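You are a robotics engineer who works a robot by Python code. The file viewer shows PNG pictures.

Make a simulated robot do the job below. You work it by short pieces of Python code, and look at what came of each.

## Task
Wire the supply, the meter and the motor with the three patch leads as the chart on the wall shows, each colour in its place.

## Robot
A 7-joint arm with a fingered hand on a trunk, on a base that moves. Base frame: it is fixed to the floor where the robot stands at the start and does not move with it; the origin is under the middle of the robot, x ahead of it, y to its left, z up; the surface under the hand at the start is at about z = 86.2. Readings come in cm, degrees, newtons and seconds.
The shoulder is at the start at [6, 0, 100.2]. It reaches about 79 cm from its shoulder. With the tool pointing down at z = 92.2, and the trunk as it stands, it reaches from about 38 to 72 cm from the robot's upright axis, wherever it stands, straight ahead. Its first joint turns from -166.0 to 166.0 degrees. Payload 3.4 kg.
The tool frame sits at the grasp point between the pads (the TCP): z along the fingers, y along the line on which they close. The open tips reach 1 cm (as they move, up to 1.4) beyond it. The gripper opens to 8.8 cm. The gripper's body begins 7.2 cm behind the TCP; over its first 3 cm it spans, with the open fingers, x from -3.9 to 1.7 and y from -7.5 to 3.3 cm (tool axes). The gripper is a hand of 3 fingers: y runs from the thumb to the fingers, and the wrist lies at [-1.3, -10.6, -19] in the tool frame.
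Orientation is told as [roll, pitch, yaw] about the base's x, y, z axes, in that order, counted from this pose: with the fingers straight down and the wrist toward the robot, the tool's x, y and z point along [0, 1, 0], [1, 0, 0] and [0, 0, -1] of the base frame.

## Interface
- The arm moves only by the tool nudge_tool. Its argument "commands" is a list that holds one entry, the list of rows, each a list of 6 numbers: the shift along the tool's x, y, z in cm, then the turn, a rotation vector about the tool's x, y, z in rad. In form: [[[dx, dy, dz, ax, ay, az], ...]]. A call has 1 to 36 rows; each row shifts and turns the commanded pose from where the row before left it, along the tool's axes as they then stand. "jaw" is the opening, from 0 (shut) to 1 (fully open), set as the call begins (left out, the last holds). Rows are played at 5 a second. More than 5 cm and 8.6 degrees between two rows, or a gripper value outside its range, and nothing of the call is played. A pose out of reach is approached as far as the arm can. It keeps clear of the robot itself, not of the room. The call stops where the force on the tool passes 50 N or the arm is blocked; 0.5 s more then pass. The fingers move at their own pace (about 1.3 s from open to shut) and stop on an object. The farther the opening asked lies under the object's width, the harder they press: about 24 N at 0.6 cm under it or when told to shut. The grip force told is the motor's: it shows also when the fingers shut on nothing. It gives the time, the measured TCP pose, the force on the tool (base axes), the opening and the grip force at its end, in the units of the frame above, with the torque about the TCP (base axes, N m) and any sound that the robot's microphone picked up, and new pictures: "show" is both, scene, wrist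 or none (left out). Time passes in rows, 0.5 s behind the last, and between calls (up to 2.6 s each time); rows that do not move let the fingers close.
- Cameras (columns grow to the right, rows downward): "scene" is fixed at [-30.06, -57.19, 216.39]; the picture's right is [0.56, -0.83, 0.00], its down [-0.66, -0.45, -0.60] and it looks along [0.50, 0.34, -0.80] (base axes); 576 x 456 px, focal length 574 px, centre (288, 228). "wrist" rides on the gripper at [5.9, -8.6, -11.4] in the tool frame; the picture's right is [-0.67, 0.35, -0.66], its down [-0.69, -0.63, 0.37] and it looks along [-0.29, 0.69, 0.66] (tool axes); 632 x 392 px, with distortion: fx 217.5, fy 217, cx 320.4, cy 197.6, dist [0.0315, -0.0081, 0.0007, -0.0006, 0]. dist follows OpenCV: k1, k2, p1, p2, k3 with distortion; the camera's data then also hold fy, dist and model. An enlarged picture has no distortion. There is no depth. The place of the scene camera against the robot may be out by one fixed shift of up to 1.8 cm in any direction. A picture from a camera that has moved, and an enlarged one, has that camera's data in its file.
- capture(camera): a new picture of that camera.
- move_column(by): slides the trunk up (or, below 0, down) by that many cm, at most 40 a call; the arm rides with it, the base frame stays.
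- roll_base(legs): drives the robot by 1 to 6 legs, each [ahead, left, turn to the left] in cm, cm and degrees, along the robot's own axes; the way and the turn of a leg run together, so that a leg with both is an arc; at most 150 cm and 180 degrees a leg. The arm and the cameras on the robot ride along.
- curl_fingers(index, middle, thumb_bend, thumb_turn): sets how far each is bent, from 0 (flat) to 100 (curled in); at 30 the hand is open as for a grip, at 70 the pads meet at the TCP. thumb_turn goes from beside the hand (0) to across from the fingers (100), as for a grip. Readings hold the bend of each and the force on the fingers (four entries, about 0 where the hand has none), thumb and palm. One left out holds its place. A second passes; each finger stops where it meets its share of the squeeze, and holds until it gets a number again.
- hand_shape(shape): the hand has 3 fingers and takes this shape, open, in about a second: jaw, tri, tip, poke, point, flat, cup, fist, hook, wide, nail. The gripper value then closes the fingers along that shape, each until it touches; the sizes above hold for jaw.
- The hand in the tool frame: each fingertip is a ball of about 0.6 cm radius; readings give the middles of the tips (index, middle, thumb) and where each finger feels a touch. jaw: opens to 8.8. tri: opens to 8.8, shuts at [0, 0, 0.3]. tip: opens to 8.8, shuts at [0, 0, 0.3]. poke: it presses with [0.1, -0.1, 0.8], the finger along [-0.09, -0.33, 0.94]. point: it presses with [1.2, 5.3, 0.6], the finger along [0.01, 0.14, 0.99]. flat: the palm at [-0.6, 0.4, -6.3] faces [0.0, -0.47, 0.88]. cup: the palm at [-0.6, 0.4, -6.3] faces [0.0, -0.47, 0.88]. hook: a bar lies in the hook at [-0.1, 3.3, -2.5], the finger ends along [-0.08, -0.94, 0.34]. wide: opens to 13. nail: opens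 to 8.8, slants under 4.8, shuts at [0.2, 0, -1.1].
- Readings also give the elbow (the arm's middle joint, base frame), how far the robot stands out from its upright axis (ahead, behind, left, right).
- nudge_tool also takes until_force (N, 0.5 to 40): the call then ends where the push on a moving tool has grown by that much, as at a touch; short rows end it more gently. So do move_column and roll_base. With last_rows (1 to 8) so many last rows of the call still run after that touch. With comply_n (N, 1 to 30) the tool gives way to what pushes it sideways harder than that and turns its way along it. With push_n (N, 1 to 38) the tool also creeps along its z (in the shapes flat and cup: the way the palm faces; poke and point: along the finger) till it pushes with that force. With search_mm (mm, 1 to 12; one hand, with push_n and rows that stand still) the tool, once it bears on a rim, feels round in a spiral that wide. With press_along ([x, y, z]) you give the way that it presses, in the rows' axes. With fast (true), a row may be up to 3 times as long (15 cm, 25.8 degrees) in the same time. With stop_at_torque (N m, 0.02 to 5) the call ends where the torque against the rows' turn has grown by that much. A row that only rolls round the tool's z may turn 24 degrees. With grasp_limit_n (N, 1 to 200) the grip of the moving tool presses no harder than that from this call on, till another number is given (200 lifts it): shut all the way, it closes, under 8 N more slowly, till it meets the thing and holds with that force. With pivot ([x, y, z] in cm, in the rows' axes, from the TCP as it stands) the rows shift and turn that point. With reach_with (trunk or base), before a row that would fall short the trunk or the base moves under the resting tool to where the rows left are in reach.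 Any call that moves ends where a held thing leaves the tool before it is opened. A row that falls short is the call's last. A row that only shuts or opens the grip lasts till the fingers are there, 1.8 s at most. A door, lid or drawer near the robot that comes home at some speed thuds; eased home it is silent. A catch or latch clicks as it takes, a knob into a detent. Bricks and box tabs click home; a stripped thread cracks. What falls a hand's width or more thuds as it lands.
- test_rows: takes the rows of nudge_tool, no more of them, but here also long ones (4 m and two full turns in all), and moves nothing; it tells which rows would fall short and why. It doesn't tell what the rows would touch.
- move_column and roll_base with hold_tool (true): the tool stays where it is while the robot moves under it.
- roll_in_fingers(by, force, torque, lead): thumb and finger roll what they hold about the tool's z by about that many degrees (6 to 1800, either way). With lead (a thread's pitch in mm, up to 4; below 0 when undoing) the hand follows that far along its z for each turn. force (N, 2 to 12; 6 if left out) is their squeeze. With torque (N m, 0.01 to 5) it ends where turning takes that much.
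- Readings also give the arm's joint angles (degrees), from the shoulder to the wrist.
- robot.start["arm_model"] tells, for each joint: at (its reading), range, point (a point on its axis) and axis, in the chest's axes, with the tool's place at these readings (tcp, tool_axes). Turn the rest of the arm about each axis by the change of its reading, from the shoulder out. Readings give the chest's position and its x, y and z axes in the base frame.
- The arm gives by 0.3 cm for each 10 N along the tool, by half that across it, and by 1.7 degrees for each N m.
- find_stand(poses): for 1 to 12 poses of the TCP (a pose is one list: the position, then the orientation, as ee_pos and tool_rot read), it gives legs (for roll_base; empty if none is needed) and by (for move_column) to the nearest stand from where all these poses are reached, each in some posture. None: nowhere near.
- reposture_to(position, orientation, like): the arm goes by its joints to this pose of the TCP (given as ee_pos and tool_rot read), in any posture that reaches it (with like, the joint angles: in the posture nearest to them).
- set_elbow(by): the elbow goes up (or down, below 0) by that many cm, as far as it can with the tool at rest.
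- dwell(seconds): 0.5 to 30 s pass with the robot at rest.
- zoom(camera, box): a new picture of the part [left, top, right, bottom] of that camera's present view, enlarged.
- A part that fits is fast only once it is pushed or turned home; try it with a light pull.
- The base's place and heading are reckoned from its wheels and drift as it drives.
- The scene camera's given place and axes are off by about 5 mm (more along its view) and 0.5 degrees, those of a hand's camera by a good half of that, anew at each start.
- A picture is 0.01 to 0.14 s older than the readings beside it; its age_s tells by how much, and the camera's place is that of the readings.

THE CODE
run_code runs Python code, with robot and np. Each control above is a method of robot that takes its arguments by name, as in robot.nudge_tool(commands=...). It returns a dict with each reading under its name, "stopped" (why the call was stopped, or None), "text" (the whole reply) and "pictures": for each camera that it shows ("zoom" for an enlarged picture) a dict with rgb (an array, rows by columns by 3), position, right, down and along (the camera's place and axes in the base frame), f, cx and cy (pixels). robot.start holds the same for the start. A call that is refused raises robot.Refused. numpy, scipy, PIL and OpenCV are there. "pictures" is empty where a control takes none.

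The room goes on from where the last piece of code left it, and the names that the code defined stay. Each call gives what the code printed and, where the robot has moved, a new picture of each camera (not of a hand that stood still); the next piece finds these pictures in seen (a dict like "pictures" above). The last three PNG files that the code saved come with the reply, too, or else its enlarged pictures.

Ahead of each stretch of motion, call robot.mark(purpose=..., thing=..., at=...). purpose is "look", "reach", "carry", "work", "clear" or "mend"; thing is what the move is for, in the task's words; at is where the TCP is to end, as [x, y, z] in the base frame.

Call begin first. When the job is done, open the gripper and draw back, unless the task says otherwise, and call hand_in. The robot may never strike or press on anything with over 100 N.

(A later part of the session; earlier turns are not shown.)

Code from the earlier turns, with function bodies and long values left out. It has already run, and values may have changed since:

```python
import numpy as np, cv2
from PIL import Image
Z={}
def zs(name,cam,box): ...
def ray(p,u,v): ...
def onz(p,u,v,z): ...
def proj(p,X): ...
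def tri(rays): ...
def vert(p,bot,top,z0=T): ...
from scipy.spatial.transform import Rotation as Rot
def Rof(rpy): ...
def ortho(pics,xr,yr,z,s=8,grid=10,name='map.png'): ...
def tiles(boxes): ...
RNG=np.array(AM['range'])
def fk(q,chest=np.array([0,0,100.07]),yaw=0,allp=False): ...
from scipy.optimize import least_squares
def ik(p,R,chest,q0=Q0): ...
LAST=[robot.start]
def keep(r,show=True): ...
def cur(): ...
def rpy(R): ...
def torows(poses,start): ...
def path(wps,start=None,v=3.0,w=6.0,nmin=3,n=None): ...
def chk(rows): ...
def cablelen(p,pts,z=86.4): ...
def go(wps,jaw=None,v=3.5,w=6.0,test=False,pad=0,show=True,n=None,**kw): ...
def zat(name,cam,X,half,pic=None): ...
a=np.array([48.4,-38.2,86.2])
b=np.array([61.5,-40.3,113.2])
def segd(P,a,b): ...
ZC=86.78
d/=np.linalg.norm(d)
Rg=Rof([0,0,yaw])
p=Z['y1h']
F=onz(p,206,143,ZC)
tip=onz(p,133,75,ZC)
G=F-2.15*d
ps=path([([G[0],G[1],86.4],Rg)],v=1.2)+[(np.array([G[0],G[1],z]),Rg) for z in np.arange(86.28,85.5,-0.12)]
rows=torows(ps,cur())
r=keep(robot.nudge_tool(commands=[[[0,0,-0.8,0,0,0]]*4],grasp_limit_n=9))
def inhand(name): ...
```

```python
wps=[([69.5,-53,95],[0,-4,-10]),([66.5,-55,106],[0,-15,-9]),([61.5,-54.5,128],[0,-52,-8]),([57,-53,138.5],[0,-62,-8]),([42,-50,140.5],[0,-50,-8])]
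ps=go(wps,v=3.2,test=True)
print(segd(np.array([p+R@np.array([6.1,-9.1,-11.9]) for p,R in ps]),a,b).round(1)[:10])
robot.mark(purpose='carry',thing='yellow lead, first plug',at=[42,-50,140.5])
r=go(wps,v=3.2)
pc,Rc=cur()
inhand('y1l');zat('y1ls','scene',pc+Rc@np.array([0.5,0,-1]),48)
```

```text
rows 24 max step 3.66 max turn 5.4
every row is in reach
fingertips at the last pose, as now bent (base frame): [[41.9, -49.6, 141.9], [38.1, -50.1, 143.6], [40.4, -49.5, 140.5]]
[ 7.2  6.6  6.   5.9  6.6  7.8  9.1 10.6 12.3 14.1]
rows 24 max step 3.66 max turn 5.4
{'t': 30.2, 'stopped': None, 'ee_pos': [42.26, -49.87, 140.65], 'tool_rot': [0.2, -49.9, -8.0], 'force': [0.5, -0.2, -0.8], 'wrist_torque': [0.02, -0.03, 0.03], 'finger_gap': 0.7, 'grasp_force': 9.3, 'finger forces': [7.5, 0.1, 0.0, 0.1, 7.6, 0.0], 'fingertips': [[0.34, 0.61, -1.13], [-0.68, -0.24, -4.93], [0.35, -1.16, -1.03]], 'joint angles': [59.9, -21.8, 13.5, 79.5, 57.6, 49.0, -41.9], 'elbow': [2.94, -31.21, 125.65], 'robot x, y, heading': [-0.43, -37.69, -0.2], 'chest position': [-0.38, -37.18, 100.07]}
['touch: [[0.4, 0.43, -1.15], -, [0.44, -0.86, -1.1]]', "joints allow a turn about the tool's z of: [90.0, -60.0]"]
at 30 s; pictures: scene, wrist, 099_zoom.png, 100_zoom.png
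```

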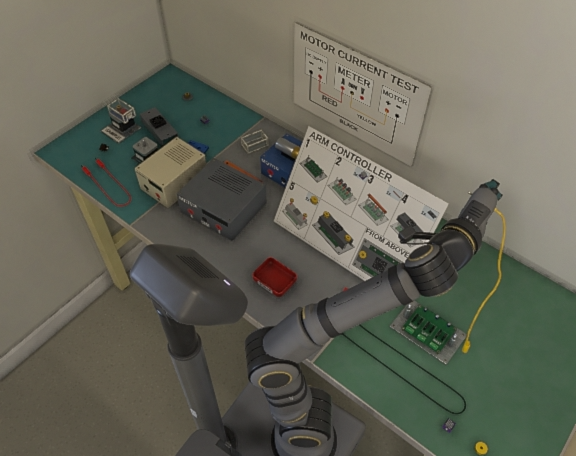

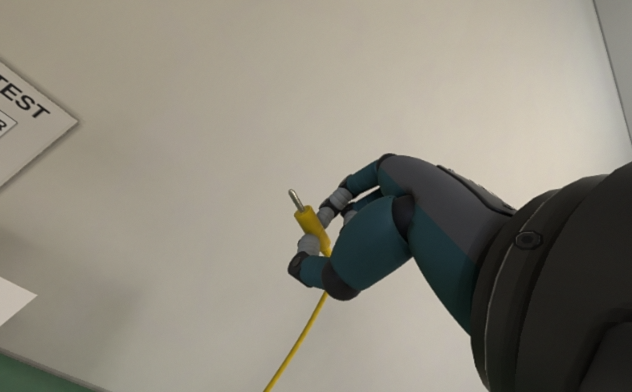

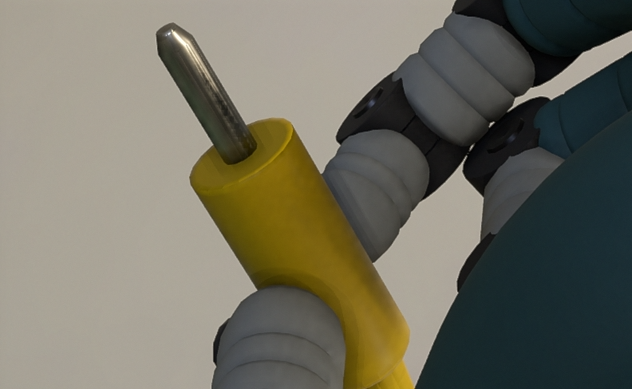

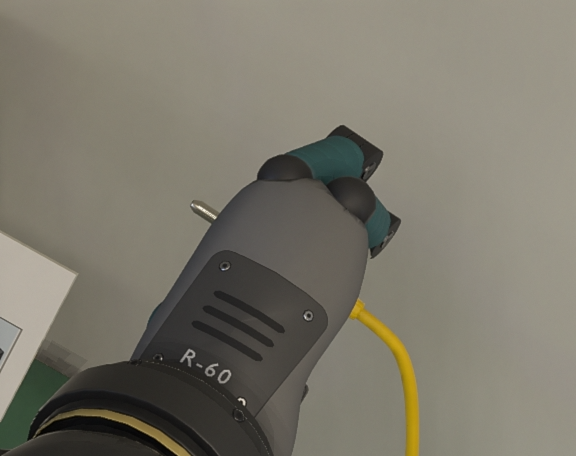

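```python
from scipy.ndimage import map_coordinates, gaussian_filter
def unit(v): v=np.array(v,float);return v/np.linalg.norm(v)
PR=dict(r=0.6,rp=0.2,Lp=1.6)
def contour(F,d,o,r,rp,Lp,Lb=(1.0,1.0)):
    v=unit(o-F);s=unit(np.cross(d,v));n=np.cross(s,d)
    h=np.linalg.norm(np.cross(d,o-F));P=[];Tn=[];K=[]
    front=(o-F)@d>0
    for a_ in np.radians(np.arange(0,360,7.5)):
        e=np.cos(a_)*n+np.sin(a_)*s
        if np.cos(a_)<0 and (abs(np.sin(a_))<0.5): continue
        P.append(F+r*e);Tn.append(-np.sin(a_)*n+np.cos(a_)*s);K.append(0 if np.cos(a_)>0 else 1)
    for sg,L in zip((1,-1),Lb):
        c=r/h;e=c*n+sg*np.sqrt(1-c*c)*s
        for t in np.linspace(0.12,L,10): P.append(F-t*d+r*e);Tn.append(d);K.append(2)
        c=rp/h;e=c*n+sg*np.sqrt(1-c*c)*s
        for t in np.linspace(0.35,Lp-0.35,10): P.append(F+t*d+rp*e);Tn.append(d);K.append(3)
    return np.array(P),np.array(Tn),np.array(K),front
def fitplug(p,Fuv,tipuv,dist=None,save=None,Lb=(1.0,1.0),zfix=None,free_r=False,elev=20,tipw=2.0):
    o=np.array(p['position']);im=np.stack([gaussian_filter(np.sqrt(p['rgb'][...,c].astype(float)+4),0.9) for c in range(3)],-1)
    _,dF=ray(p,*Fuv);_,dT=ray(p,*tipuv)
    F=o+dF*(dist or 13.5) if zfix is None else onz(p,*Fuv,zfix)
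    b_=dT@(F-o);disc=b_*b_-(np.linalg.norm(F-o)**2-PR['Lp']**2)
    d0=unit(o+dT*(b_-np.sqrt(max(disc,0)))-F)
    if zfix is not None: d0=unit(onz(p,*tipuv,zfix)-F)
    e1=unit(np.cross(d0,dF));e2=np.cross(d0,e1)
    def un(x): return x[:3],unit(d0+x[3]*e1+x[4]*e2),(x[5] if free_r else PR['r']),x[6]
    x=np.r_[F,0,0,PR['r'],PR['rp']]
    for it,W in enumerate([9,7,5,4,3,2.5,2.5]):
        F,d,r_,rp=un(x);Pm,Tn,K,front=contour(F,d,o,r_,rp,PR['Lp'],Lb)
        uv=proj(p,Pm);t=proj(p,Pm+0.01*Tn)-uv;t/=np.linalg.norm(t,axis=1)[:,None];nn=np.c_[-t[:,1],t[:,0]]
        ss=np.arange(-W,W+.01,0.25);Q=uv[:,None]+ss[None,:,None]*nn[:,None]
        prof=np.stack([map_coordinates(im[...,c],[Q[...,1],Q[...,0]],order=1,mode='nearest') for c in range(3)],-1)
        g=np.linalg.norm(np.gradient(prof,axis=1),axis=2)*np.exp(-0.5*(ss/(1.3*W))**2)
        k=g.argmax(1);E=uv+ss[k][:,None]*nn;gm=g.max(1);wt=np.clip(gm/0.04,0,1)*((k>0)&(k<len(ss)-1))
        if not front: wt[K==1]=0
        def res(x):
            F,d,r_,rp=un(x);Pm=contour(F,d,o,r_,rp,PR['Lp'],Lb)[0]
            rr=[((proj(p,Pm)-E)*nn).sum(1)*wt,(proj(p,F+PR['Lp']*d)[0]-tipuv)*tipw*0.5,[(rp-PR['rp'])*30],[0 if free_r else x[5]-PR['r']]]
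            if zfix is not None: rr.append([(F[2]-zfix)*300])
            return np.concatenate(rr)
        s_=least_squares(res,x,loss='soft_l1',f_scale=0.6);x=s_.x
    F,d,r_,rp=un(x)
    if save:
        Pm=contour(F,d,o,r_,rp,PR['Lp'],Lb)[0];I=cv2.resize(np.clip(p['rgb']*1.5,0,255).astype(np.uint8),None,fx=2,fy=2,interpolation=cv2.INTER_CUBIC)
        for u,v in np.r_[proj(p,Pm),proj(p,F+PR['Lp']*d),proj(p,F)]: cv2.circle(I,(int(round(2*u+.5)),int(round(2*v+.5))),1,(0,255,255),-1)
        Image.fromarray(I).save(save)
    out=dict(F=F,d=d,tip=F+PR['Lp']*d,r=r_,rp=rp,rms=np.sqrt(np.mean(s_.fun**2)),dist=np.linalg.norm(F-o))
    if 'tcp' in p:
        pc,Rc=p['tcp'];out['Ft']=Rc.T@(F-pc);out['dt']=Rc.T@d;out['tipt']=out['Ft']+PR['Lp']*out['dt']
        out['ang']=np.degrees([np.arctan2(out['dt'][1],out['dt'][0]),np.arcsin(-out['dt'][2])]);out['mid']=out['Ft']-out['dt']*(out['Ft'][0]-0.25)/out['dt'][0]
    return out
def pr(o): print({k:(np.round(v,3) if np.ndim(v)==0 else v) for k,v in o.items()})
np.set_printoptions(precision=3,suppress=True,linewidth=170)
pr(fitplug(Z['y1b'],(202,119),(98,52),zfix=86.8,free_r=True,Lb=(2.5,2.5)))
pr(fitplug(Z['y1c'],(240,128),(148,55),zfix=86.8,free_r=True,Lb=(2,2)))
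pr(fitplug(Z['y1f'],(259,153),(189,100),zfix=86.8,free_r=True,Lb=(2.5,2.5)))
pr(fitplug(Z['y1i'],(226,97),(135,7),zfix=86.8,free_r=True,Lb=(2.5,2.5),save='f1.png'))
pr(fitplug(Z['y1k'],(216,176),(112,74),dist=13.3,save='f2.png'))
pr(fitplug(Z['y1l'],(241,156),(166,28),dist=13.0,save='f3.png'))
```

```text
{'F': array([ 65.348, -44.242,  86.8  ]), 'd': array([ 0.154,  0.988, -0.017]), 'tip': array([ 65.595, -42.661,  86.773]), 'r': np.float64(0.617), 'rp': np.float64(0.197), 'rms': np.float64(0.747), 'dist': np.float64(18.225), 'Ft': array([ 1.532, -4.706,  5.854]), 'dt': array([0.982, 0.019, 0.188]), 'tipt': array([ 3.103, -4.676,  6.155]), 'ang': array([  1.085, -10.851]), 'mid': array([ 0.25 , -4.73 ,  5.608])}
{'F': array([ 70.204, -44.839,  86.8  ]), 'd': array([ 0.207,  0.974, -0.087]), 'tip': array([ 70.535, -43.28 ,  86.661]), 'r': np.float64(0.619), 'rp': np.float64(0.203), 'rms': np.float64(0.934), 'dist': np.float64(15.721), 'Ft': array([1.774, 0.215, 0.983]), 'dt': array([0.963, 0.073, 0.258]), 'tipt': array([3.315, 0.332, 1.396]), 'ang': array([  4.342, -14.964]), 'mid': array([0.25 , 0.1  , 0.575])}
{'F': array([ 71.523, -47.995,  86.8  ]), 'd': array([0.199, 0.98 , 0.002]), 'tip': array([ 71.84 , -46.427,  86.804]), 'r': np.float64(0.62), 'rp': np.float64(0.139), 'rms': np.float64(0.843), 'dist': np.float64(28.927), 'Ft': array([ 4.74 ,  1.026, 15.767]), 'dt': array([0.994, 0.056, 0.094]), 'tipt': array([ 6.33 ,  1.116, 15.918]), 'ang': array([ 3.248, -5.414]), 'mid': array([ 0.25 ,  0.771, 15.341])}
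{'F': array([ 71.453, -48.   ,  86.8  ]), 'd': array([ 0.181,  0.983, -0.007]), 'tip': array([ 71.744, -46.426,  86.788]), 'r': np.float64(0.623), 'rp': np.float64(0.199), 'rms': np.float64(0.764), 'dist': np.float64(13.975), 'Ft': array([ 2.184, -0.007, -1.156]), 'dt': array([1.   , 0.004, 0.009]), 'tipt': array([ 3.784, -0.   , -1.141]), 'ang': array([ 0.254, -0.528]), 'mid': array([ 0.25 , -0.016, -1.174])}
{'F': array([ 71.29 , -47.999,  90.106]), 'd': array([ 0.195,  0.981, -0.004]), 'tip': array([ 71.602, -46.429,  90.1  ]), 'r': np.float64(0.6), 'rp': np.float64(0.143), 'rms': np.float64(1.202), 'dist': np.float64(13.683), 'Ft': array([ 2.275, -0.19 , -1.353]), 'dt': array([1.   , 0.018, 0.006]), 'tipt': array([ 3.875, -0.162, -1.344]), 'ang': array([ 1.019, -0.329]), 'mid': array([ 0.25 , -0.226, -1.365])}
{'F': array([ 40.938, -47.309, 141.638]), 'd': array([0.005, 0.971, 0.239]), 'tip': array([ 40.946, -45.755, 142.021]), 'r': np.float64(0.6), 'rp': np.float64(0.192), 'rms': np.float64(0.877), 'dist': np.float64(13.258), 'Ft': array([ 2.359, -0.317, -1.902]), 'dt': array([ 0.963,  0.099, -0.25 ]), 'tipt': array([ 3.9  , -0.158, -2.302]), 'ang': array([ 5.859, 14.474]), 'mid': array([ 0.25 , -0.533, -1.355])}
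at 30 s; pictures: f1.png, f2.png, f3.png
```

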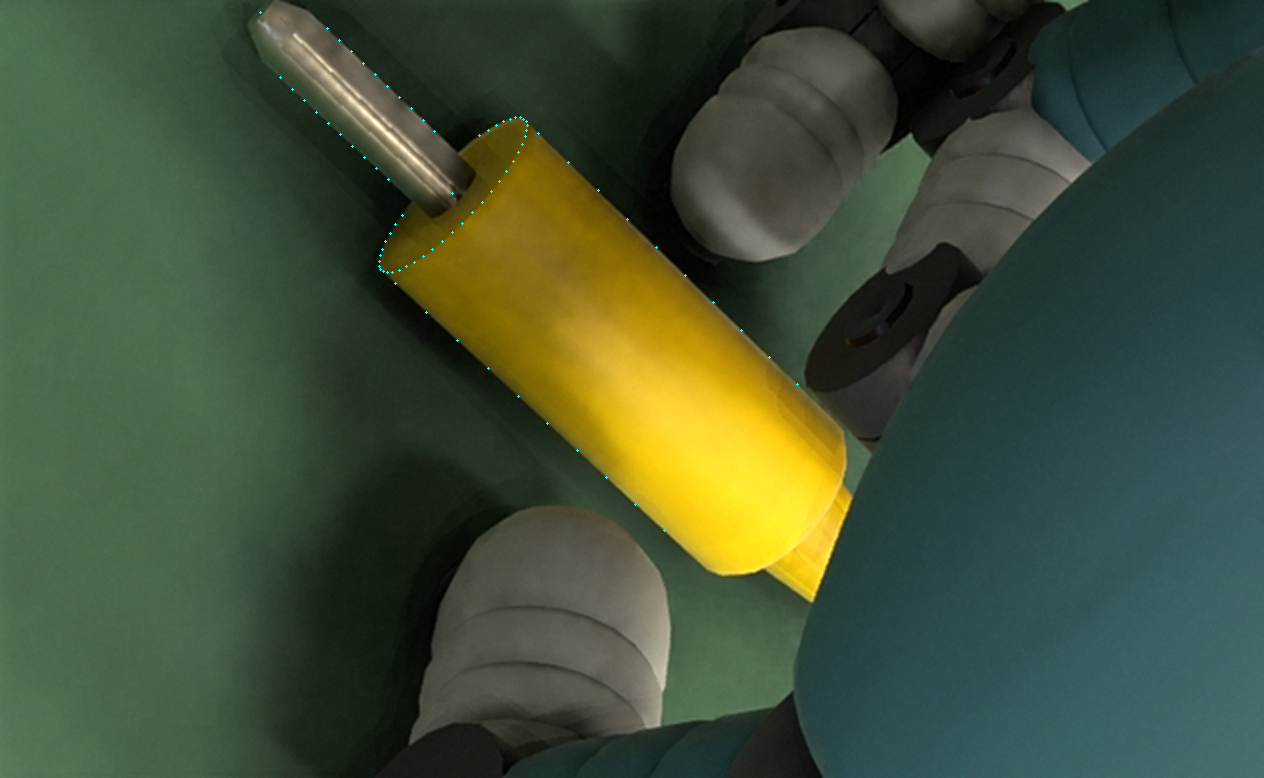

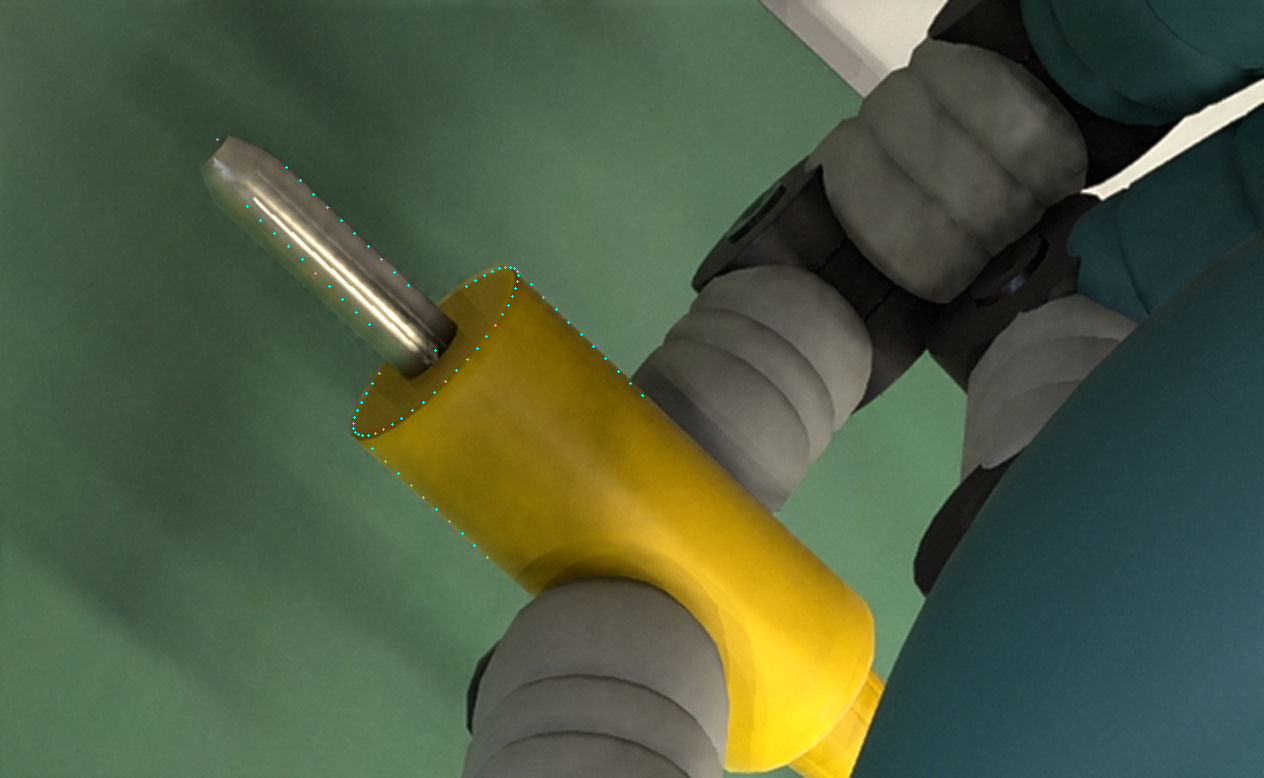

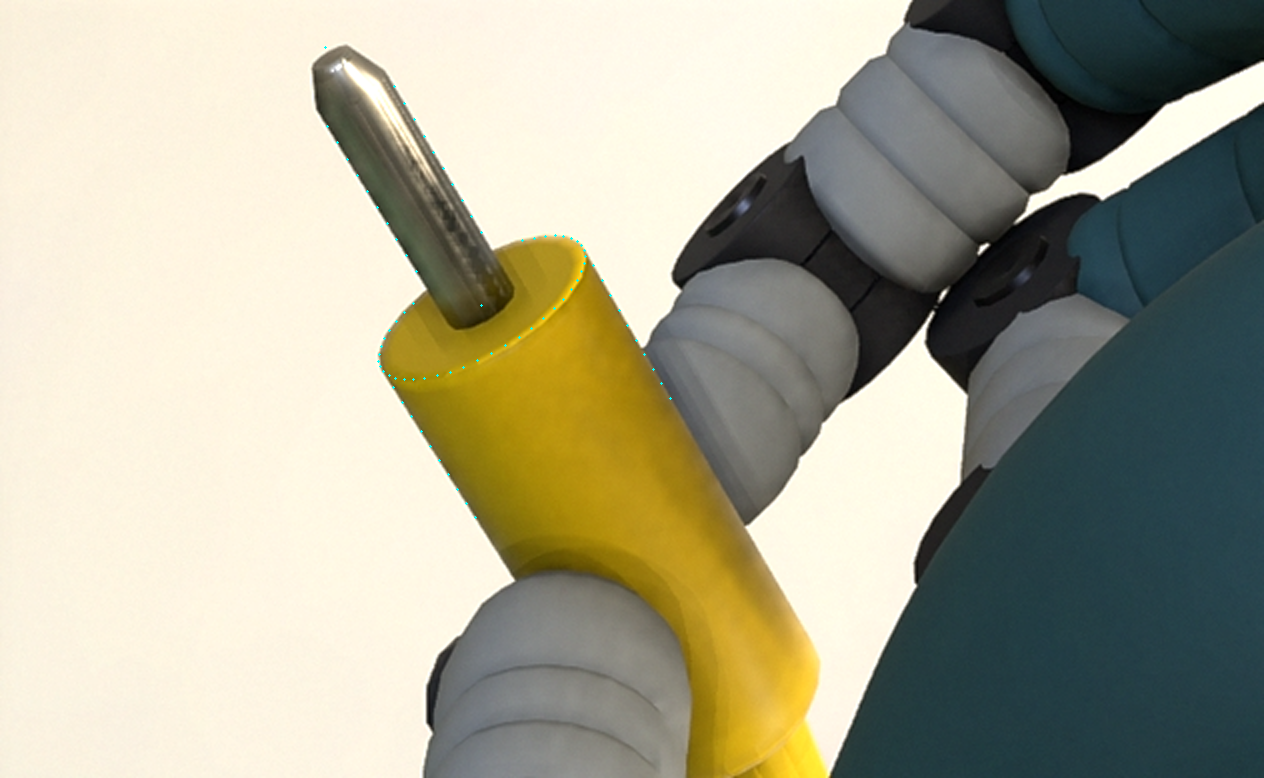

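```python
PR.update(r=0.62,Lp=1.57)
r=keep(robot.dwell(seconds=1.0))
inhand('y1m')
pr(fitplug(Z['y1l'],(241,156),(166,28),dist=13.3))
pr(fitplug(Z['y1m'],(241,156),(166,28),dist=13.3,tipw=0.3,save='f1.png'))
```

```text
{'t': 34.2, 'stopped': None, 'ee_pos': [42.26, -49.87, 140.65], 'tool_rot': [0.2, -49.9, -8.0], 'force': [0.5, 0.5, 0.3], 'wrist_torque': [0.0, 0.01, -0.04], 'finger_gap': 0.66, 'grasp_force': 8.7, 'finger forces': [8.5, 0.1, 0.1, 0.1, 8.9, 0.0], 'fingertips': [[0.34, 0.61, -1.13], [-0.68, -0.24, -4.93], [0.35, -1.16, -1.03]], 'joint angles': [59.9, -21.8, 13.5, 79.5, 57.6, 49.0, -41.9], 'elbow': [2.94, -31.21, 125.65], 'robot x, y, heading': [-0.43, -37.69, -0.2], 'chest position': [-0.38, -37.17, 100.07]}
['mean force: [0.05, -0.04, -0.26]', 'touch: [[0.39, 0.31, -1.11], -, [0.3, -0.86, -1.11]]']
{'F': array([ 41.315, -47.473, 141.64 ]), 'd': array([0.009, 0.971, 0.239]), 'tip': array([ 41.33 , -45.948, 142.016]), 'r': np.float64(0.62), 'rp': np.float64(0.199), 'rms': np.float64(0.641), 'dist': np.float64(13.668), 'Ft': array([ 2.248, -0.061, -1.601]), 'dt': array([ 0.964,  0.102, -0.247]), 'tipt': array([ 3.761,  0.1  , -1.989]), 'ang': array([ 6.052, 14.301]), 'mid': array([ 0.25 , -0.272, -1.089])}
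{'F': array([ 41.245, -47.552, 141.741]), 'd': array([-0.073,  0.96 ,  0.272]), 'tip': array([ 41.13 , -46.046, 142.167]), 'r': np.float64(0.62), 'rp': np.float64(0.137), 'rms': np.float64(1.013), 'dist': np.float64(13.637), 'Ft': array([ 2.16 , -0.021, -1.711]), 'dt': array([ 0.941,  0.075, -0.329]), 'tipt': array([ 3.638,  0.097, -2.228]), 'ang': array([ 4.561, 19.221]), 'mid': array([ 0.25 , -0.173, -1.043])}
at 34 s; pictures: scene, wrist, f1.png
```

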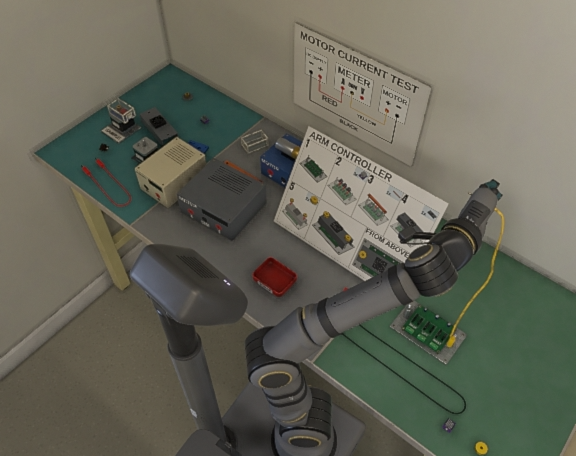

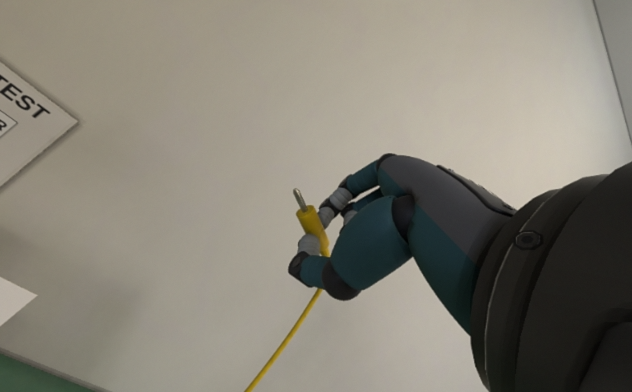

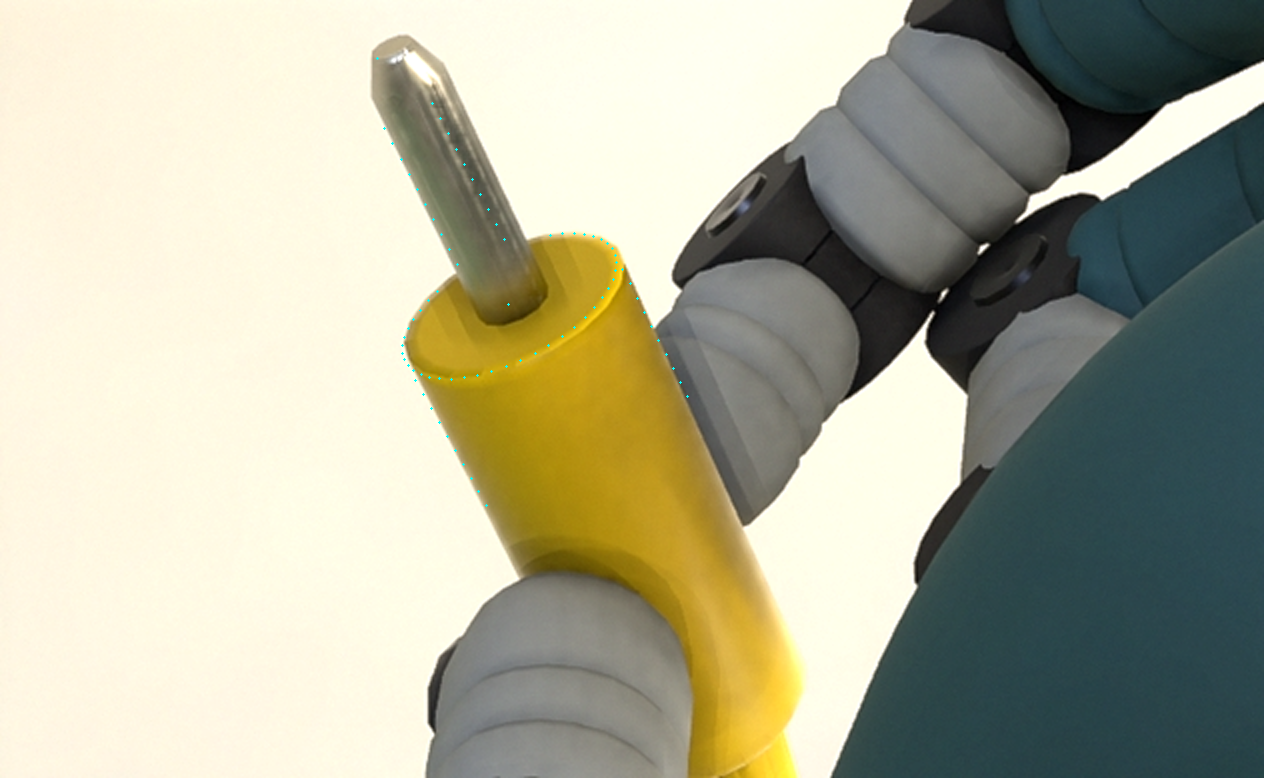

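```python
wps=[([40,-33,151],[128,0,-90])]
ps=go(wps,v=3,w=6.5,test=True)
def track(ps,q=None,chest=None,every=2):
    q=np.array(LAST[0]['joint angles']) if q is None else q;chest=chest or LAST[0]['chest position']
    for i,(p_,R_) in enumerate(ps):
        def f(x):
            pp,RR=fk(x,chest);return np.r_[pp-p_,30*Rot.from_matrix(RR@R_.T).as_rotvec(),0.01*(x-q)]
        s=least_squares(f,np.clip(q,RNG[:,0]+.1,RNG[:,1]-.1),bounds=(RNG[:,0],RNG[:,1]));q=s.x
        if i%every==0 or i==len(ps)-1: print(i,p_.round(0),q.round(0),np.linalg.norm(s.fun[:6]).round(2),'elbow',fk(q,chest,allp=True)[2][3].round(0))
    return q
q1=track(ps)
ps2=path([([49,17,144],[115,0,-90]),([36,9,122],[70,0,-90]),([27,8,103],[25,0,-90]),([29,17.7,92],[10,0,-90]),([35,17.7,90],[10,0,-90])],start=(np.array([42,16.5,151.]),Rof([128,0,-90])))
q2=track(ps2,q1,[1.6,12.2,100.1],every=3)
```

```text
rows 20 max step 1.11 max turn 6.3
every row is in reach
fingertips at the last pose, as now bent (base frame): [[38.8, -33.8, 150.6], [36.5, -32.8, 147.4], [38.8, -31.8, 150.4]]
0 [ 42. -50. 141.] [ 60. -22.  13.  80.  59.  48. -41.] 0.0 elbow [  3. -31. 125.]
2 [ 42. -48. 142.] [ 58. -26.  12.  86.  65.  44. -37.] 0.0 elbow [  2. -30. 125.]
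4 [ 42. -46. 143.] [ 56. -30.  12.  92.  73.  37. -32.] 0.0 elbow [  1. -28. 124.]
6 [ 42. -44. 144.] [ 54. -35.  14.  97.  81.  29. -28.] 0.0 elbow [ -1. -27. 123.]
8 [ 41. -42. 145.] [ 53. -38.  16. 101.  89.  21. -24.] 0.0 elbow [ -2. -26. 123.]
10 [ 41. -40. 146.] [ 54. -42.  21. 103. 103.  12. -23.] 0.01 elbow [ -2. -24. 122.]
12 [ 41. -39. 148.] [ 61. -47.  27. 104. 116.   7. -19.] 0.01 elbow [ -1. -22. 120.]
14 [ 41. -37. 149.] [ 66. -50.  33. 102. 125.  -2. -11.] 0.0 elbow [  0. -20. 119.]
16 [ 40. -35. 150.] [ 69. -52.  38.  97. 132. -13.  -3.] 0.0 elbow [  1. -19. 118.]
18 [ 40. -33. 151.] [ 72. -52.  42.  91. 137. -23.   2.] 0.0 elbow [  2. -18. 118.]
19 [ 40. -33. 151.] [ 73. -52.  43.  89. 138. -25.   3.] 0.0 elbow [  2. -18. 118.]
0 [ 43.  17. 150.] [ 73. -52.  45.  89. 138. -25.   3.] 0.0 elbow [  5.  31. 118.]
3 [ 49.  17. 145.] [ 75. -48.  54.  89. 138. -27.  -1.] 0.0 elbow [  6.  30. 119.]
6 [ 47.  15. 138.] [ 58. -48.  47. 104. 138. -29. -12.] 0.0 elbow [  0.  29. 119.]
9 [ 42.  12. 130.] [ 35. -52.  32. 121. 141. -34. -30.] 0.01 elbow [ -6.  24. 119.]
12 [ 36.   9. 123.] [ 18. -58.  21. 131. 145. -46. -48.] 0.0 elbow [-11.  20. 117.]
15 [ 32.   8. 115.] [  9. -62.  18. 137. 150. -61. -61.] 0.0 elbow [-13.  17. 115.]
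18 [ 28.   8. 108.] [  5. -64.  17. 144. 153. -72. -69.] 0.0 elbow [-14.  15. 115.]
21 [ 27.   9. 100.] [  5. -53.  23. 147. 157. -74. -68.] 0.7 elbow [-11.  15. 118.]
24 [28. 17. 93.] [  8. -31.  45. 143. 164. -72. -49.] 0.01 elbow [ -3.  16. 124.]
27 [34. 18. 90.] [ 18.  -8.  53. 136. 149. -68. -36.] 0.01 elbow [  7.  15. 126.]
28 [35. 18. 90.] [ 19.  -4.  53. 134. 145. -68. -34.] 0.0 elbow [  9.  15. 126.]
at 37 s; pictures: scene, wrist
```

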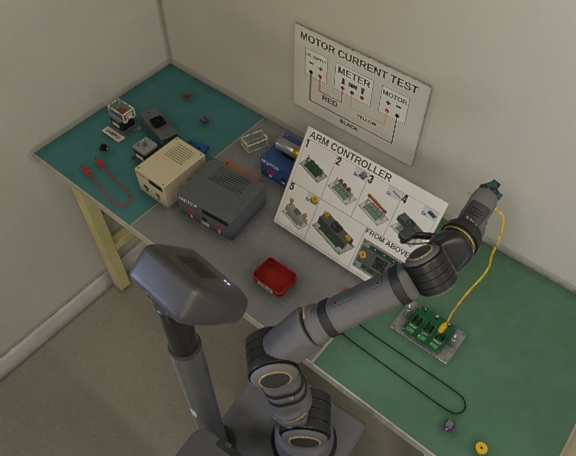

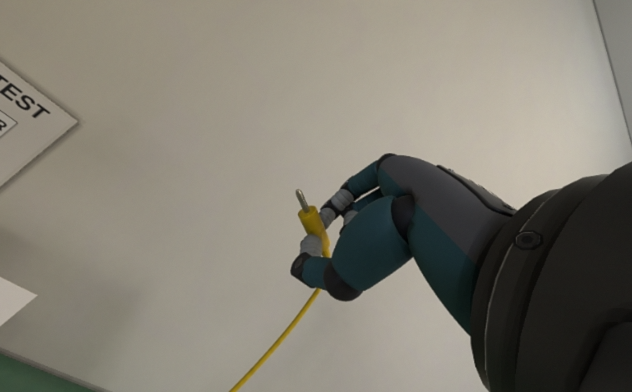

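```python
wps=[([42.5,-36,150.5],[130,0,-15])]
ps=path(wps,v=3,w=7.2);rows=torows(ps,cur());chk(rows)
t=robot.test_rows(commands=[rows])['text'];print(t)
q1=track(ps,every=4)
ps2=path([([52,14,144],[115,0,-20]),([38,8,122],[65,0,-50]),([29,8,103],[25,0,-80]),([29,17.7,92],[10,0,-90]),([35,17.7,90],[10,0,-90])],start=(np.array([44.5,13.5,150.5]),Rof([130,0,-15])))
q2=track(ps2,q1,[1.6,12.2,100.1],every=3)
if t.startswith('every row') and q1[5]>15:
    robot.mark(purpose='carry',thing='yellow lead, first plug',at=[44.5,13.5,150.5])
    r=keep(robot.nudge_tool(commands=[rows]))
    inhand('y1n')
    if not r['stopped']:
        r=keep(robot.roll_base(legs=[[2.0,49.5,0]]))
        inhand('y1o')
```

```text
rows 21 max step 0.9 max turn 6.9
every row is in reach
fingertips at the last pose, as now bent (base frame): [[42.9, -37.2, 150.0], [41.3, -39.2, 146.7], [40.9, -36.8, 149.8]]
0 [ 42. -50. 141.] [ 60. -21.  13.  78.  58.  51. -40.] 0.0 elbow [  3. -31. 126.]
4 [ 42. -47. 143.] [ 59. -14.  11.  70.  65.  61. -22.] 0.0 elbow [  5. -34. 126.]
8 [ 42. -44. 145.] [ 56. -11.   9.  69.  77.  67.  -5.] 0.0 elbow [  5. -36. 126.]
12 [ 42. -41. 147.] [ 53. -11.  10.  75.  91.  66.   9.] 0.0 elbow [  5. -35. 126.]
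16 [ 42. -38. 149.] [ 48. -15.  12.  85. 108.  61.  19.] 0.0 elbow [  4. -34. 126.]
20 [ 42. -36. 150.] [ 43. -18.  15.  92. 122.  55.  24.] 0.0 elbow [  3. -33. 126.]
0 [ 46.  14. 150.] [ 43. -16.  16.  91. 121.  54.  22.] 0.0 elbow [  5.  16. 126.]
3 [ 52.  14. 145.] [ 42.  -7.  20.  87. 112.  51.  13.] 0.0 elbow [  9.  13. 126.]
6 [ 50.  13. 139.] [ 45. -15.  17.  98. 102.  54.   9.] 0.0 elbow [  6.  15. 126.]
9 [ 45.  10. 132.] [ 50. -29.  12. 112.  89.  58.   8.] 0.0 elbow [  2.  20. 125.]
12 [ 40.   8. 125.] [ 57. -44.   9. 124.  73.  61.   9.] 0.0 elbow [ -0.  26. 121.]
15 [ 36.   8. 118.] [ 64. -60.  11. 134.  59.  62.  15.] 0.0 elbow [ -1.  31. 116.]
18 [ 32.   8. 111.] [ 70. -76.  16. 142.  46.  68.  22.] 0.0 elbow [  0.  36. 110.]
21 [ 29.   8. 105.] [ 65. -84.  26. 147.  32.  68.  37.] 0.2 elbow [ -2.  36. 106.]
24 [29. 12. 98.] [ 56. -84.  48. 147.  28.  73.  61.] 0.21 elbow [ -5.  35. 105.]
27 [29. 18. 92.] [ 53. -84.  67. 142.  35.  79.  76.] 0.0 elbow [ -5.  35. 104.]
30 [35. 18. 90.] [ 67. -80.  75. 134.  41.  72.  75.] 0.0 elbow [  1.  37. 105.]
{'t': 44.7, 'stopped': None, 'ee_pos': [42.39, -36.04, 150.4], 'tool_rot': [129.8, -0.1, -15.2], 'force': [0.4, 0.4, 0.4], 'wrist_torque': [-0.03, 0.01, -0.03], 'finger_gap': 0.66, 'grasp_force': 8.4, 'finger forces': [8.4, 0.0, 0.0, 0.0, 8.5, 0.0], 'fingertips': [[0.24, 0.84, -1.02], [-0.68, -0.24, -4.93], [0.15, -1.25, -1.12]], 'joint angles': [42.0, -17.9, 14.2, 92.5, 122.0, 55.0, 23.5], 'elbow': [2.98, -33.58, 125.69], 'robot x, y, heading': [-0.43, -37.69, -0.2], 'chest position': [-0.38, -37.17, 100.06]}
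['touch: [[0.32, 0.5, -1.08], -, [0.18, -0.84, -1.07]]', "joints allow a turn about the tool's z of: [80.0, -50.0]"]
{'t': 48.1, 'stopped': None, 'ee_pos': [44.12, 12.92, 150.45], 'tool_rot': [129.8, -0.1, -15.1], 'force': [-0.8, 0.3, 0.4], 'wrist_torque': [-0.01, 0.03, -0.02], 'finger_gap': 0.66, 'grasp_force': 9.5, 'finger forces': [7.9, 0.0, 0.1, 0.0, 8.0, 0.0], 'fingertips': [[0.36, 0.8, -1.18], [-0.68, -0.24, -4.93], [0.32, -1.16, -1.12]], 'joint angles': [42.0, -17.8, 14.3, 92.4, 122.0, 54.9, 23.4], 'elbow': [4.36, 15.48, 126.11], 'robot x, y, heading': [1.42, 11.72, 0.1], 'chest position': [1.32, 11.5, 100.16]}
['touch: [[0.26, 0.41, -1.1], -, [0.26, -0.83, -1.05]]']
at 48 s; pictures: scene, wrist, 109_zoom.png, 111_zoom.png
```

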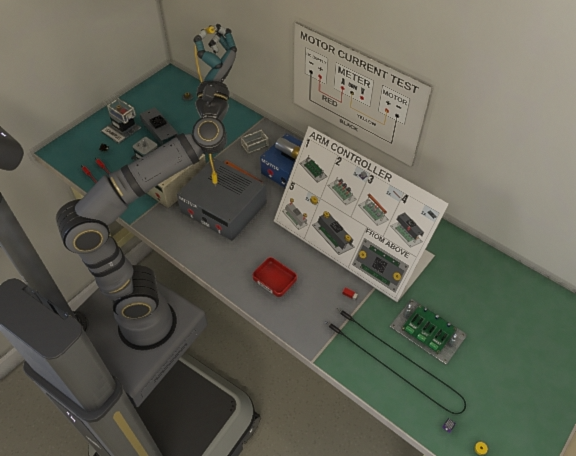

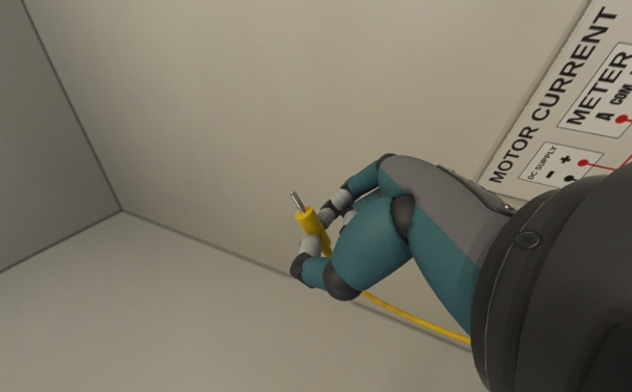

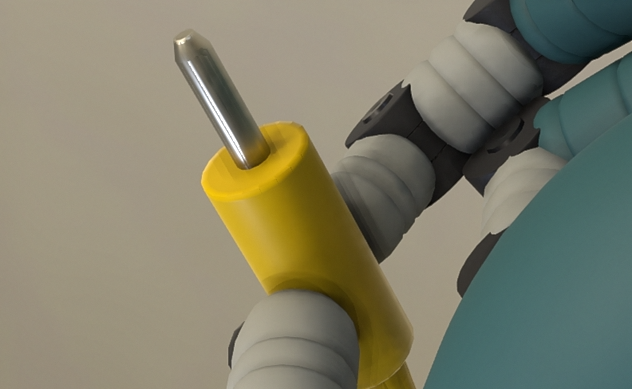

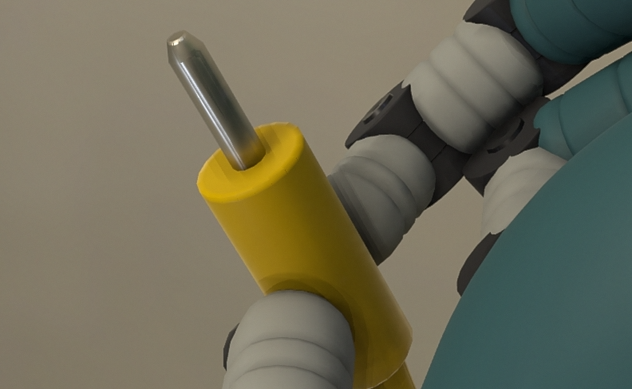

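```python
pr(fitplug(Z['y1m'],(257,154),(197,24),dist=13.6))
pr(fitplug(Z['y1n'],(255,160),(184,36),dist=13.6))
pr(fitplug(Z['y1o'],(250,162),(176,38),dist=13.6))
inhand('y1p')
pr(fitplug(Z['y1p'],(247,163),(170,40),dist=13.6))
pc,Rc=cur()
zat('y1ps','scene',pc+Rc@np.array([0.5,0,-1]),48)
zs('hang','scene',[150,110,270,205])
print(robot.capture(camera='scene')['text'])
```

```text
{'F': array([ 41.184, -47.543, 141.761]), 'd': array([-0.095,  0.947,  0.308]), 'tip': array([ 41.035, -46.056, 142.244]), 'r': np.float64(0.62), 'rp': np.float64(0.199), 'rms': np.float64(0.651), 'dist': np.float64(13.578), 'Ft': array([ 2.161, -0.046, -1.771]), 'dt': array([ 0.926,  0.09 , -0.368]), 'tipt': array([ 3.614,  0.096, -2.348]), 'ang': array([ 5.561, 21.562]), 'mid': array([ 0.25 , -0.232, -1.012])}
{'F': array([ 41.638, -38.358, 150.972]), 'd': array([-0.191, -0.848,  0.494]), 'tip': array([ 41.338, -39.689, 151.748]), 'r': np.float64(0.62), 'rp': np.float64(0.167), 'rms': np.float64(1.067), 'dist': np.float64(13.602), 'Ft': array([ 1.997, -0.117, -1.504]), 'dt': array([ 0.936,  0.039, -0.351]), 'tipt': array([ 3.466, -0.056, -2.054]), 'ang': array([ 2.394, 20.541]), 'mid': array([ 0.25 , -0.19 , -0.848])}
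{'F': array([ 43.578,  10.492, 151.048]), 'd': array([-0.196, -0.841,  0.504]), 'tip': array([ 43.27 ,   9.172, 151.839]), 'r': np.float64(0.62), 'rp': np.float64(0.166), 'rms': np.float64(1.331), 'dist': np.float64(13.733), 'Ft': array([ 2.05 ,  0.11 , -1.527]), 'dt': array([ 0.94 ,  0.031, -0.34 ]), 'tipt': array([ 3.525,  0.158, -2.061]), 'ang': array([ 1.875, 19.903]), 'mid': array([ 0.25 ,  0.051, -0.875])}
{'F': array([ 43.576,  10.467, 151.042]), 'd': array([-0.198, -0.843,  0.501]), 'tip': array([ 43.265,   9.144, 151.827]), 'r': np.float64(0.62), 'rp': np.float64(0.166), 'rms': np.float64(1.864), 'dist': np.float64(13.727), 'Ft': array([ 2.061,  0.114, -1.55 ]), 'dt': array([ 0.938,  0.03 , -0.344]), 'tipt': array([ 3.534,  0.161, -2.09 ]), 'ang': array([ 1.809, 20.144]), 'mid': array([ 0.25 ,  0.057, -0.885])}
taken
at 52 s; pictures: 113_zoom.png, 114_zoom.png, 115_zoom.png
```

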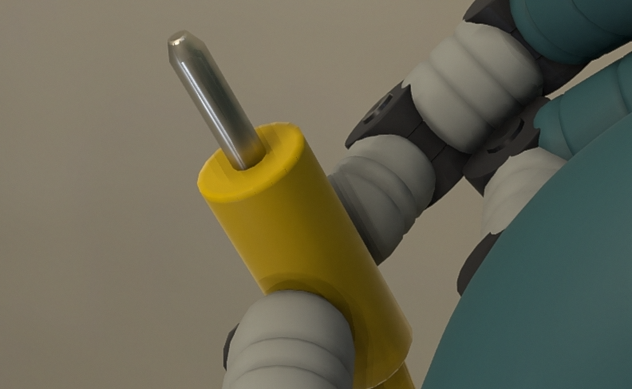

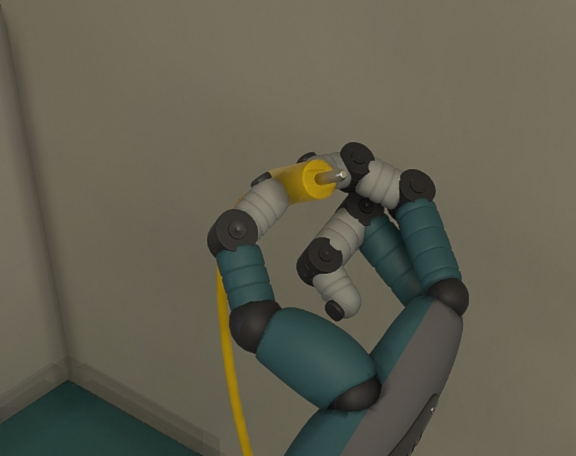

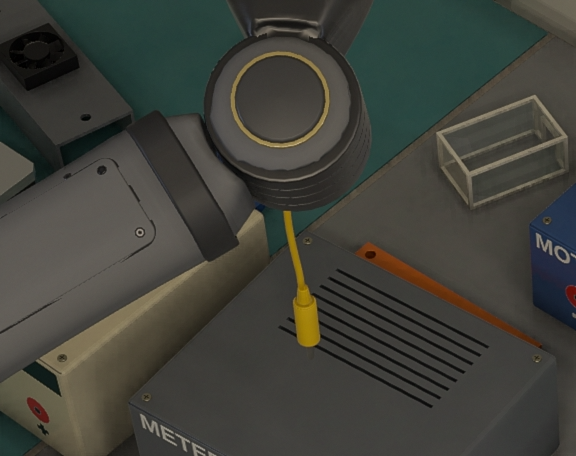

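```python
for z in (101,103,105): print(onz(Z['hang'],309,343,z))
robot.mark(purpose='carry',thing='yellow lead, first plug',at=[51,13.8,147])
r=go([([51,13.8,147],[120,0,-18])],n=11,grasp_limit_n=3.5)
inhand('y1q');zs('hang','scene',[170,110,290,205])
```

```text
[ 44.448  16.978 101.   ]
[ 43.157  15.692 103.   ]
[ 41.865  14.407 105.   ]
rows 11 max step 0.86 max turn 1.1
{'t': 54.9, 'stopped': None, 'ee_pos': [51.13, 13.58, 147.02], 'tool_rot': [120.1, -0.2, -18.2], 'force': [0.1, 0.6, 0.4], 'wrist_torque': [-0.02, -0.02, 0.02], 'finger_gap': 0.68, 'grasp_force': 3.2, 'finger forces': [3.5, 0.0, 0.0, 0.0, 3.6, 0.0], 'fingertips': [[0.31, 0.76, -0.98], [-0.72, -0.33, -4.61], [0.27, -1.33, -1.12]], 'joint angles': [40.2, -6.5, 19.4, 83.9, 113.1, 49.9, 15.1], 'elbow': [8.23, 12.26, 126.39], 'robot x, y, heading': [1.42, 11.7, 0.1], 'chest position': [1.34, 11.47, 100.16]}
['touch: [[0.27, 0.45, -0.98], -, [0.18, -0.82, -1.15]]', "joints allow a turn about the tool's z of: [60.0, -120.0]"]
at 55 s; pictures: scene, wrist, 118_zoom.png, 119_zoom.png
```

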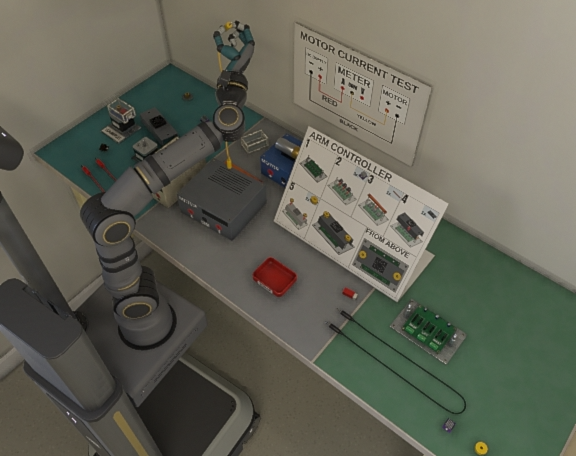

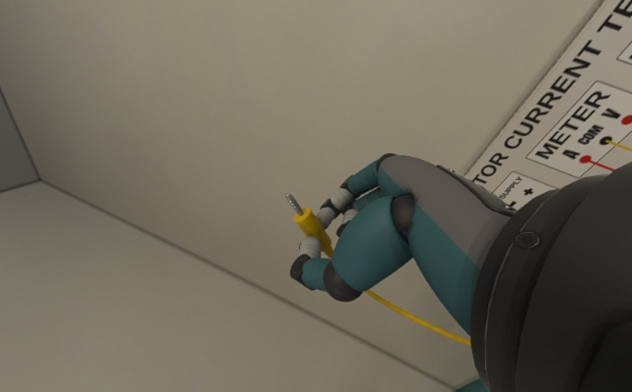

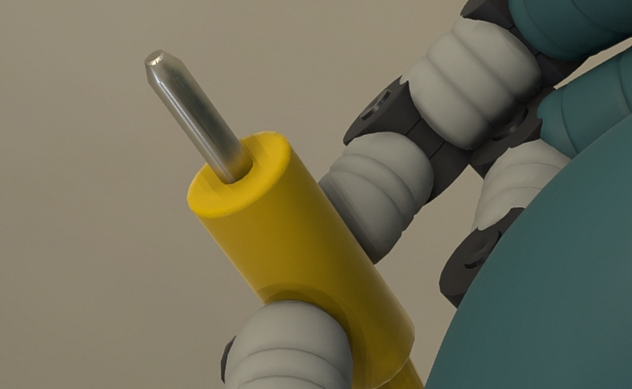

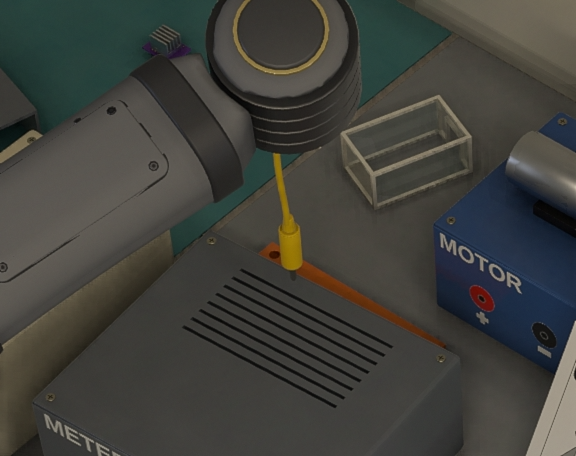

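```python
def refine(p,F,d,Lb=(1.0,1.0),Ws=(6,4,3,2.5,2.5),save=None,midprior=None):
    o=np.array(p['position']);im=p.setdefault('sm',np.stack([gaussian_filter(np.sqrt(p['rgb'][...,c].astype(float)+4),0.9) for c in range(3)],-1))
    d0=unit(d);e1=unit(np.cross(d0,F-o));e2=np.cross(d0,e1)
    un=lambda x:(x[:3],unit(d0+x[3]*e1+x[4]*e2))
    x=np.r_[F,0,0]
    for W in Ws:
        F,d=un(x);Pm,Tn,K,front=contour(F,d,o,PR['r'],PR['rp'],PR['Lp'],Lb)
        uv=proj(p,Pm);t=proj(p,Pm+0.01*Tn)-uv;t/=np.linalg.norm(t,axis=1)[:,None];nn=np.c_[-t[:,1],t[:,0]]
        ss=np.arange(-W,W+.01,0.25);Q=uv[:,None]+ss[None,:,None]*nn[:,None]
        prof=np.stack([map_coordinates(im[...,c],[Q[...,1],Q[...,0]],order=1,mode='nearest') for c in range(3)],-1)
        g=np.linalg.norm(np.gradient(prof,axis=1),axis=2)*np.exp(-0.5*(ss/(1.3*W))**2)
        k=g.argmax(1);E=uv+ss[k][:,None]*nn;gm=g.max(1);wt=np.clip(gm/0.04,0,1)*((k>0)&(k<len(ss)-1))
        if not front: wt[K==1]=0
        def res(x):
            F,d=un(x);return ((proj(p,contour(F,d,o,PR['r'],PR['rp'],PR['Lp'],Lb)[0])-E)*nn).sum(1)*wt
        s_=least_squares(res,x,loss='cauchy',f_scale=0.6);x=s_.x
    F,d=un(x);score=(wt*(np.abs(s_.fun)<0.9*np.maximum(wt,1e-3))).mean()
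    if save:
        Pm=contour(F,d,o,PR['r'],PR['rp'],PR['Lp'],Lb)[0];g_=min(3.0,130/max(np.percentile(p['rgb'],70),1));I=cv2.resize(np.clip(p['rgb']*g_,0,255).astype(np.uint8),None,fx=1.5,fy=1.5,interpolation=cv2.INTER_CUBIC)
        for u,v in np.r_[proj(p,Pm),proj(p,F+PR['Lp']*d),proj(p,F)]: cv2.circle(I,(int(round(1.5*u+.25)),int(round(1.5*v+.25))),1,(0,255,255),-1)
        Image.fromarray(I).save(save)
    out=dict(F=F,d=d,tip=F+PR['Lp']*d,score=score,dist=np.linalg.norm(F-o))
    if 'tcp' in p:
        pc,Rc=p['tcp'];out['Ft']=Rc.T@(F-pc);out['dt']=Rc.T@d;out['tipt']=out['Ft']+PR['Lp']*out['dt']
        out['ang']=np.degrees([np.arctan2(out['dt'][1],out['dt'][0]),np.arcsin(-out['dt'][2])]);out['mid']=out['Ft']-out['dt']*(out['Ft'][0]-0.25)/out['dt'][0]
    return out
from scipy.optimize import differential_evolution
def autofit(p,save=None,Lb=(1.0,1.0),bounds=[(-30,32),(-14,14),(-0.55,0.2),(-1.4,-0.7),(1.3,2.4)]):
    pc,Rc=p['tcp'];o=np.array(p['position'])
    im=np.stack([gaussian_filter(np.sqrt(p['rgb'][...,c].astype(float)+4),2.5) for c in range(3)],-1)
    gy,gx=np.gradient(im,axis=(0,1));H,W_=im.shape[:2]
    def pose(x):
        pi,ya=np.radians(x[:2]);dt=np.array([np.cos(pi)*np.cos(ya),np.cos(pi)*np.sin(ya),-np.sin(pi)])
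        return pc+Rc@(np.array([0.25,x[2],x[3]])+x[4]*dt),Rc@dt
    def cost(x):
        F,d=pose(x);Pm,Tn,K,front=contour(F,d,o,PR['r'],PR['rp'],PR['Lp'],Lb)
        uv=proj(p,Pm);t=proj(p,Pm+0.01*Tn)-uv;t/=np.linalg.norm(t,axis=1)[:,None]
        u=np.clip(uv[:,0].round().astype(int),0,W_-1);v=np.clip(uv[:,1].round().astype(int),0,H-1)
        g=np.linalg.norm(-gx[v,u]*t[:,1:2]+gy[v,u]*t[:,0:1],axis=1)
        return -np.sqrt(g).mean()
    best=None
    for seed in (0,1):
        s=differential_evolution(cost,bounds,popsize=12,maxiter=28,seed=seed,polish=False,tol=1e-4,init='sobol')
        o_=refine(p,*pose(s.x),Lb=Lb)
        if best is None or o_['score']>best['score']: best=o_
    return refine(p,best['F'],best['d'],Lb=Lb,Ws=(3,2.5),save=save)
import time
def brief(o): print('ang(yaw,up)',o['ang'].round(1),'mid',o['mid'].round(2),'Ft',o['Ft'].round(2),'tipt',o['tipt'].round(2),'score',round(o['score'],2))
t0=time.time();brief(autofit(Z['y1q']));print(time.time()-t0)
inhand('y1r');brief(autofit(Z['y1r'],save='f1.png'))
```

```text
ang(yaw,up) [-2.7 16.9] mid [ 0.25 -0.14 -0.59] Ft [ 2.01 -0.22 -1.12] tipt [ 3.51 -0.29 -1.58] score 0.99
14.095542907714844
ang(yaw,up) [-2.7 14.9] mid [ 0.25 -0.13 -0.59] Ft [ 2.02 -0.21 -1.06] tipt [ 3.54 -0.28 -1.46] score 0.96
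at 58 s; pictures: f1.png
```

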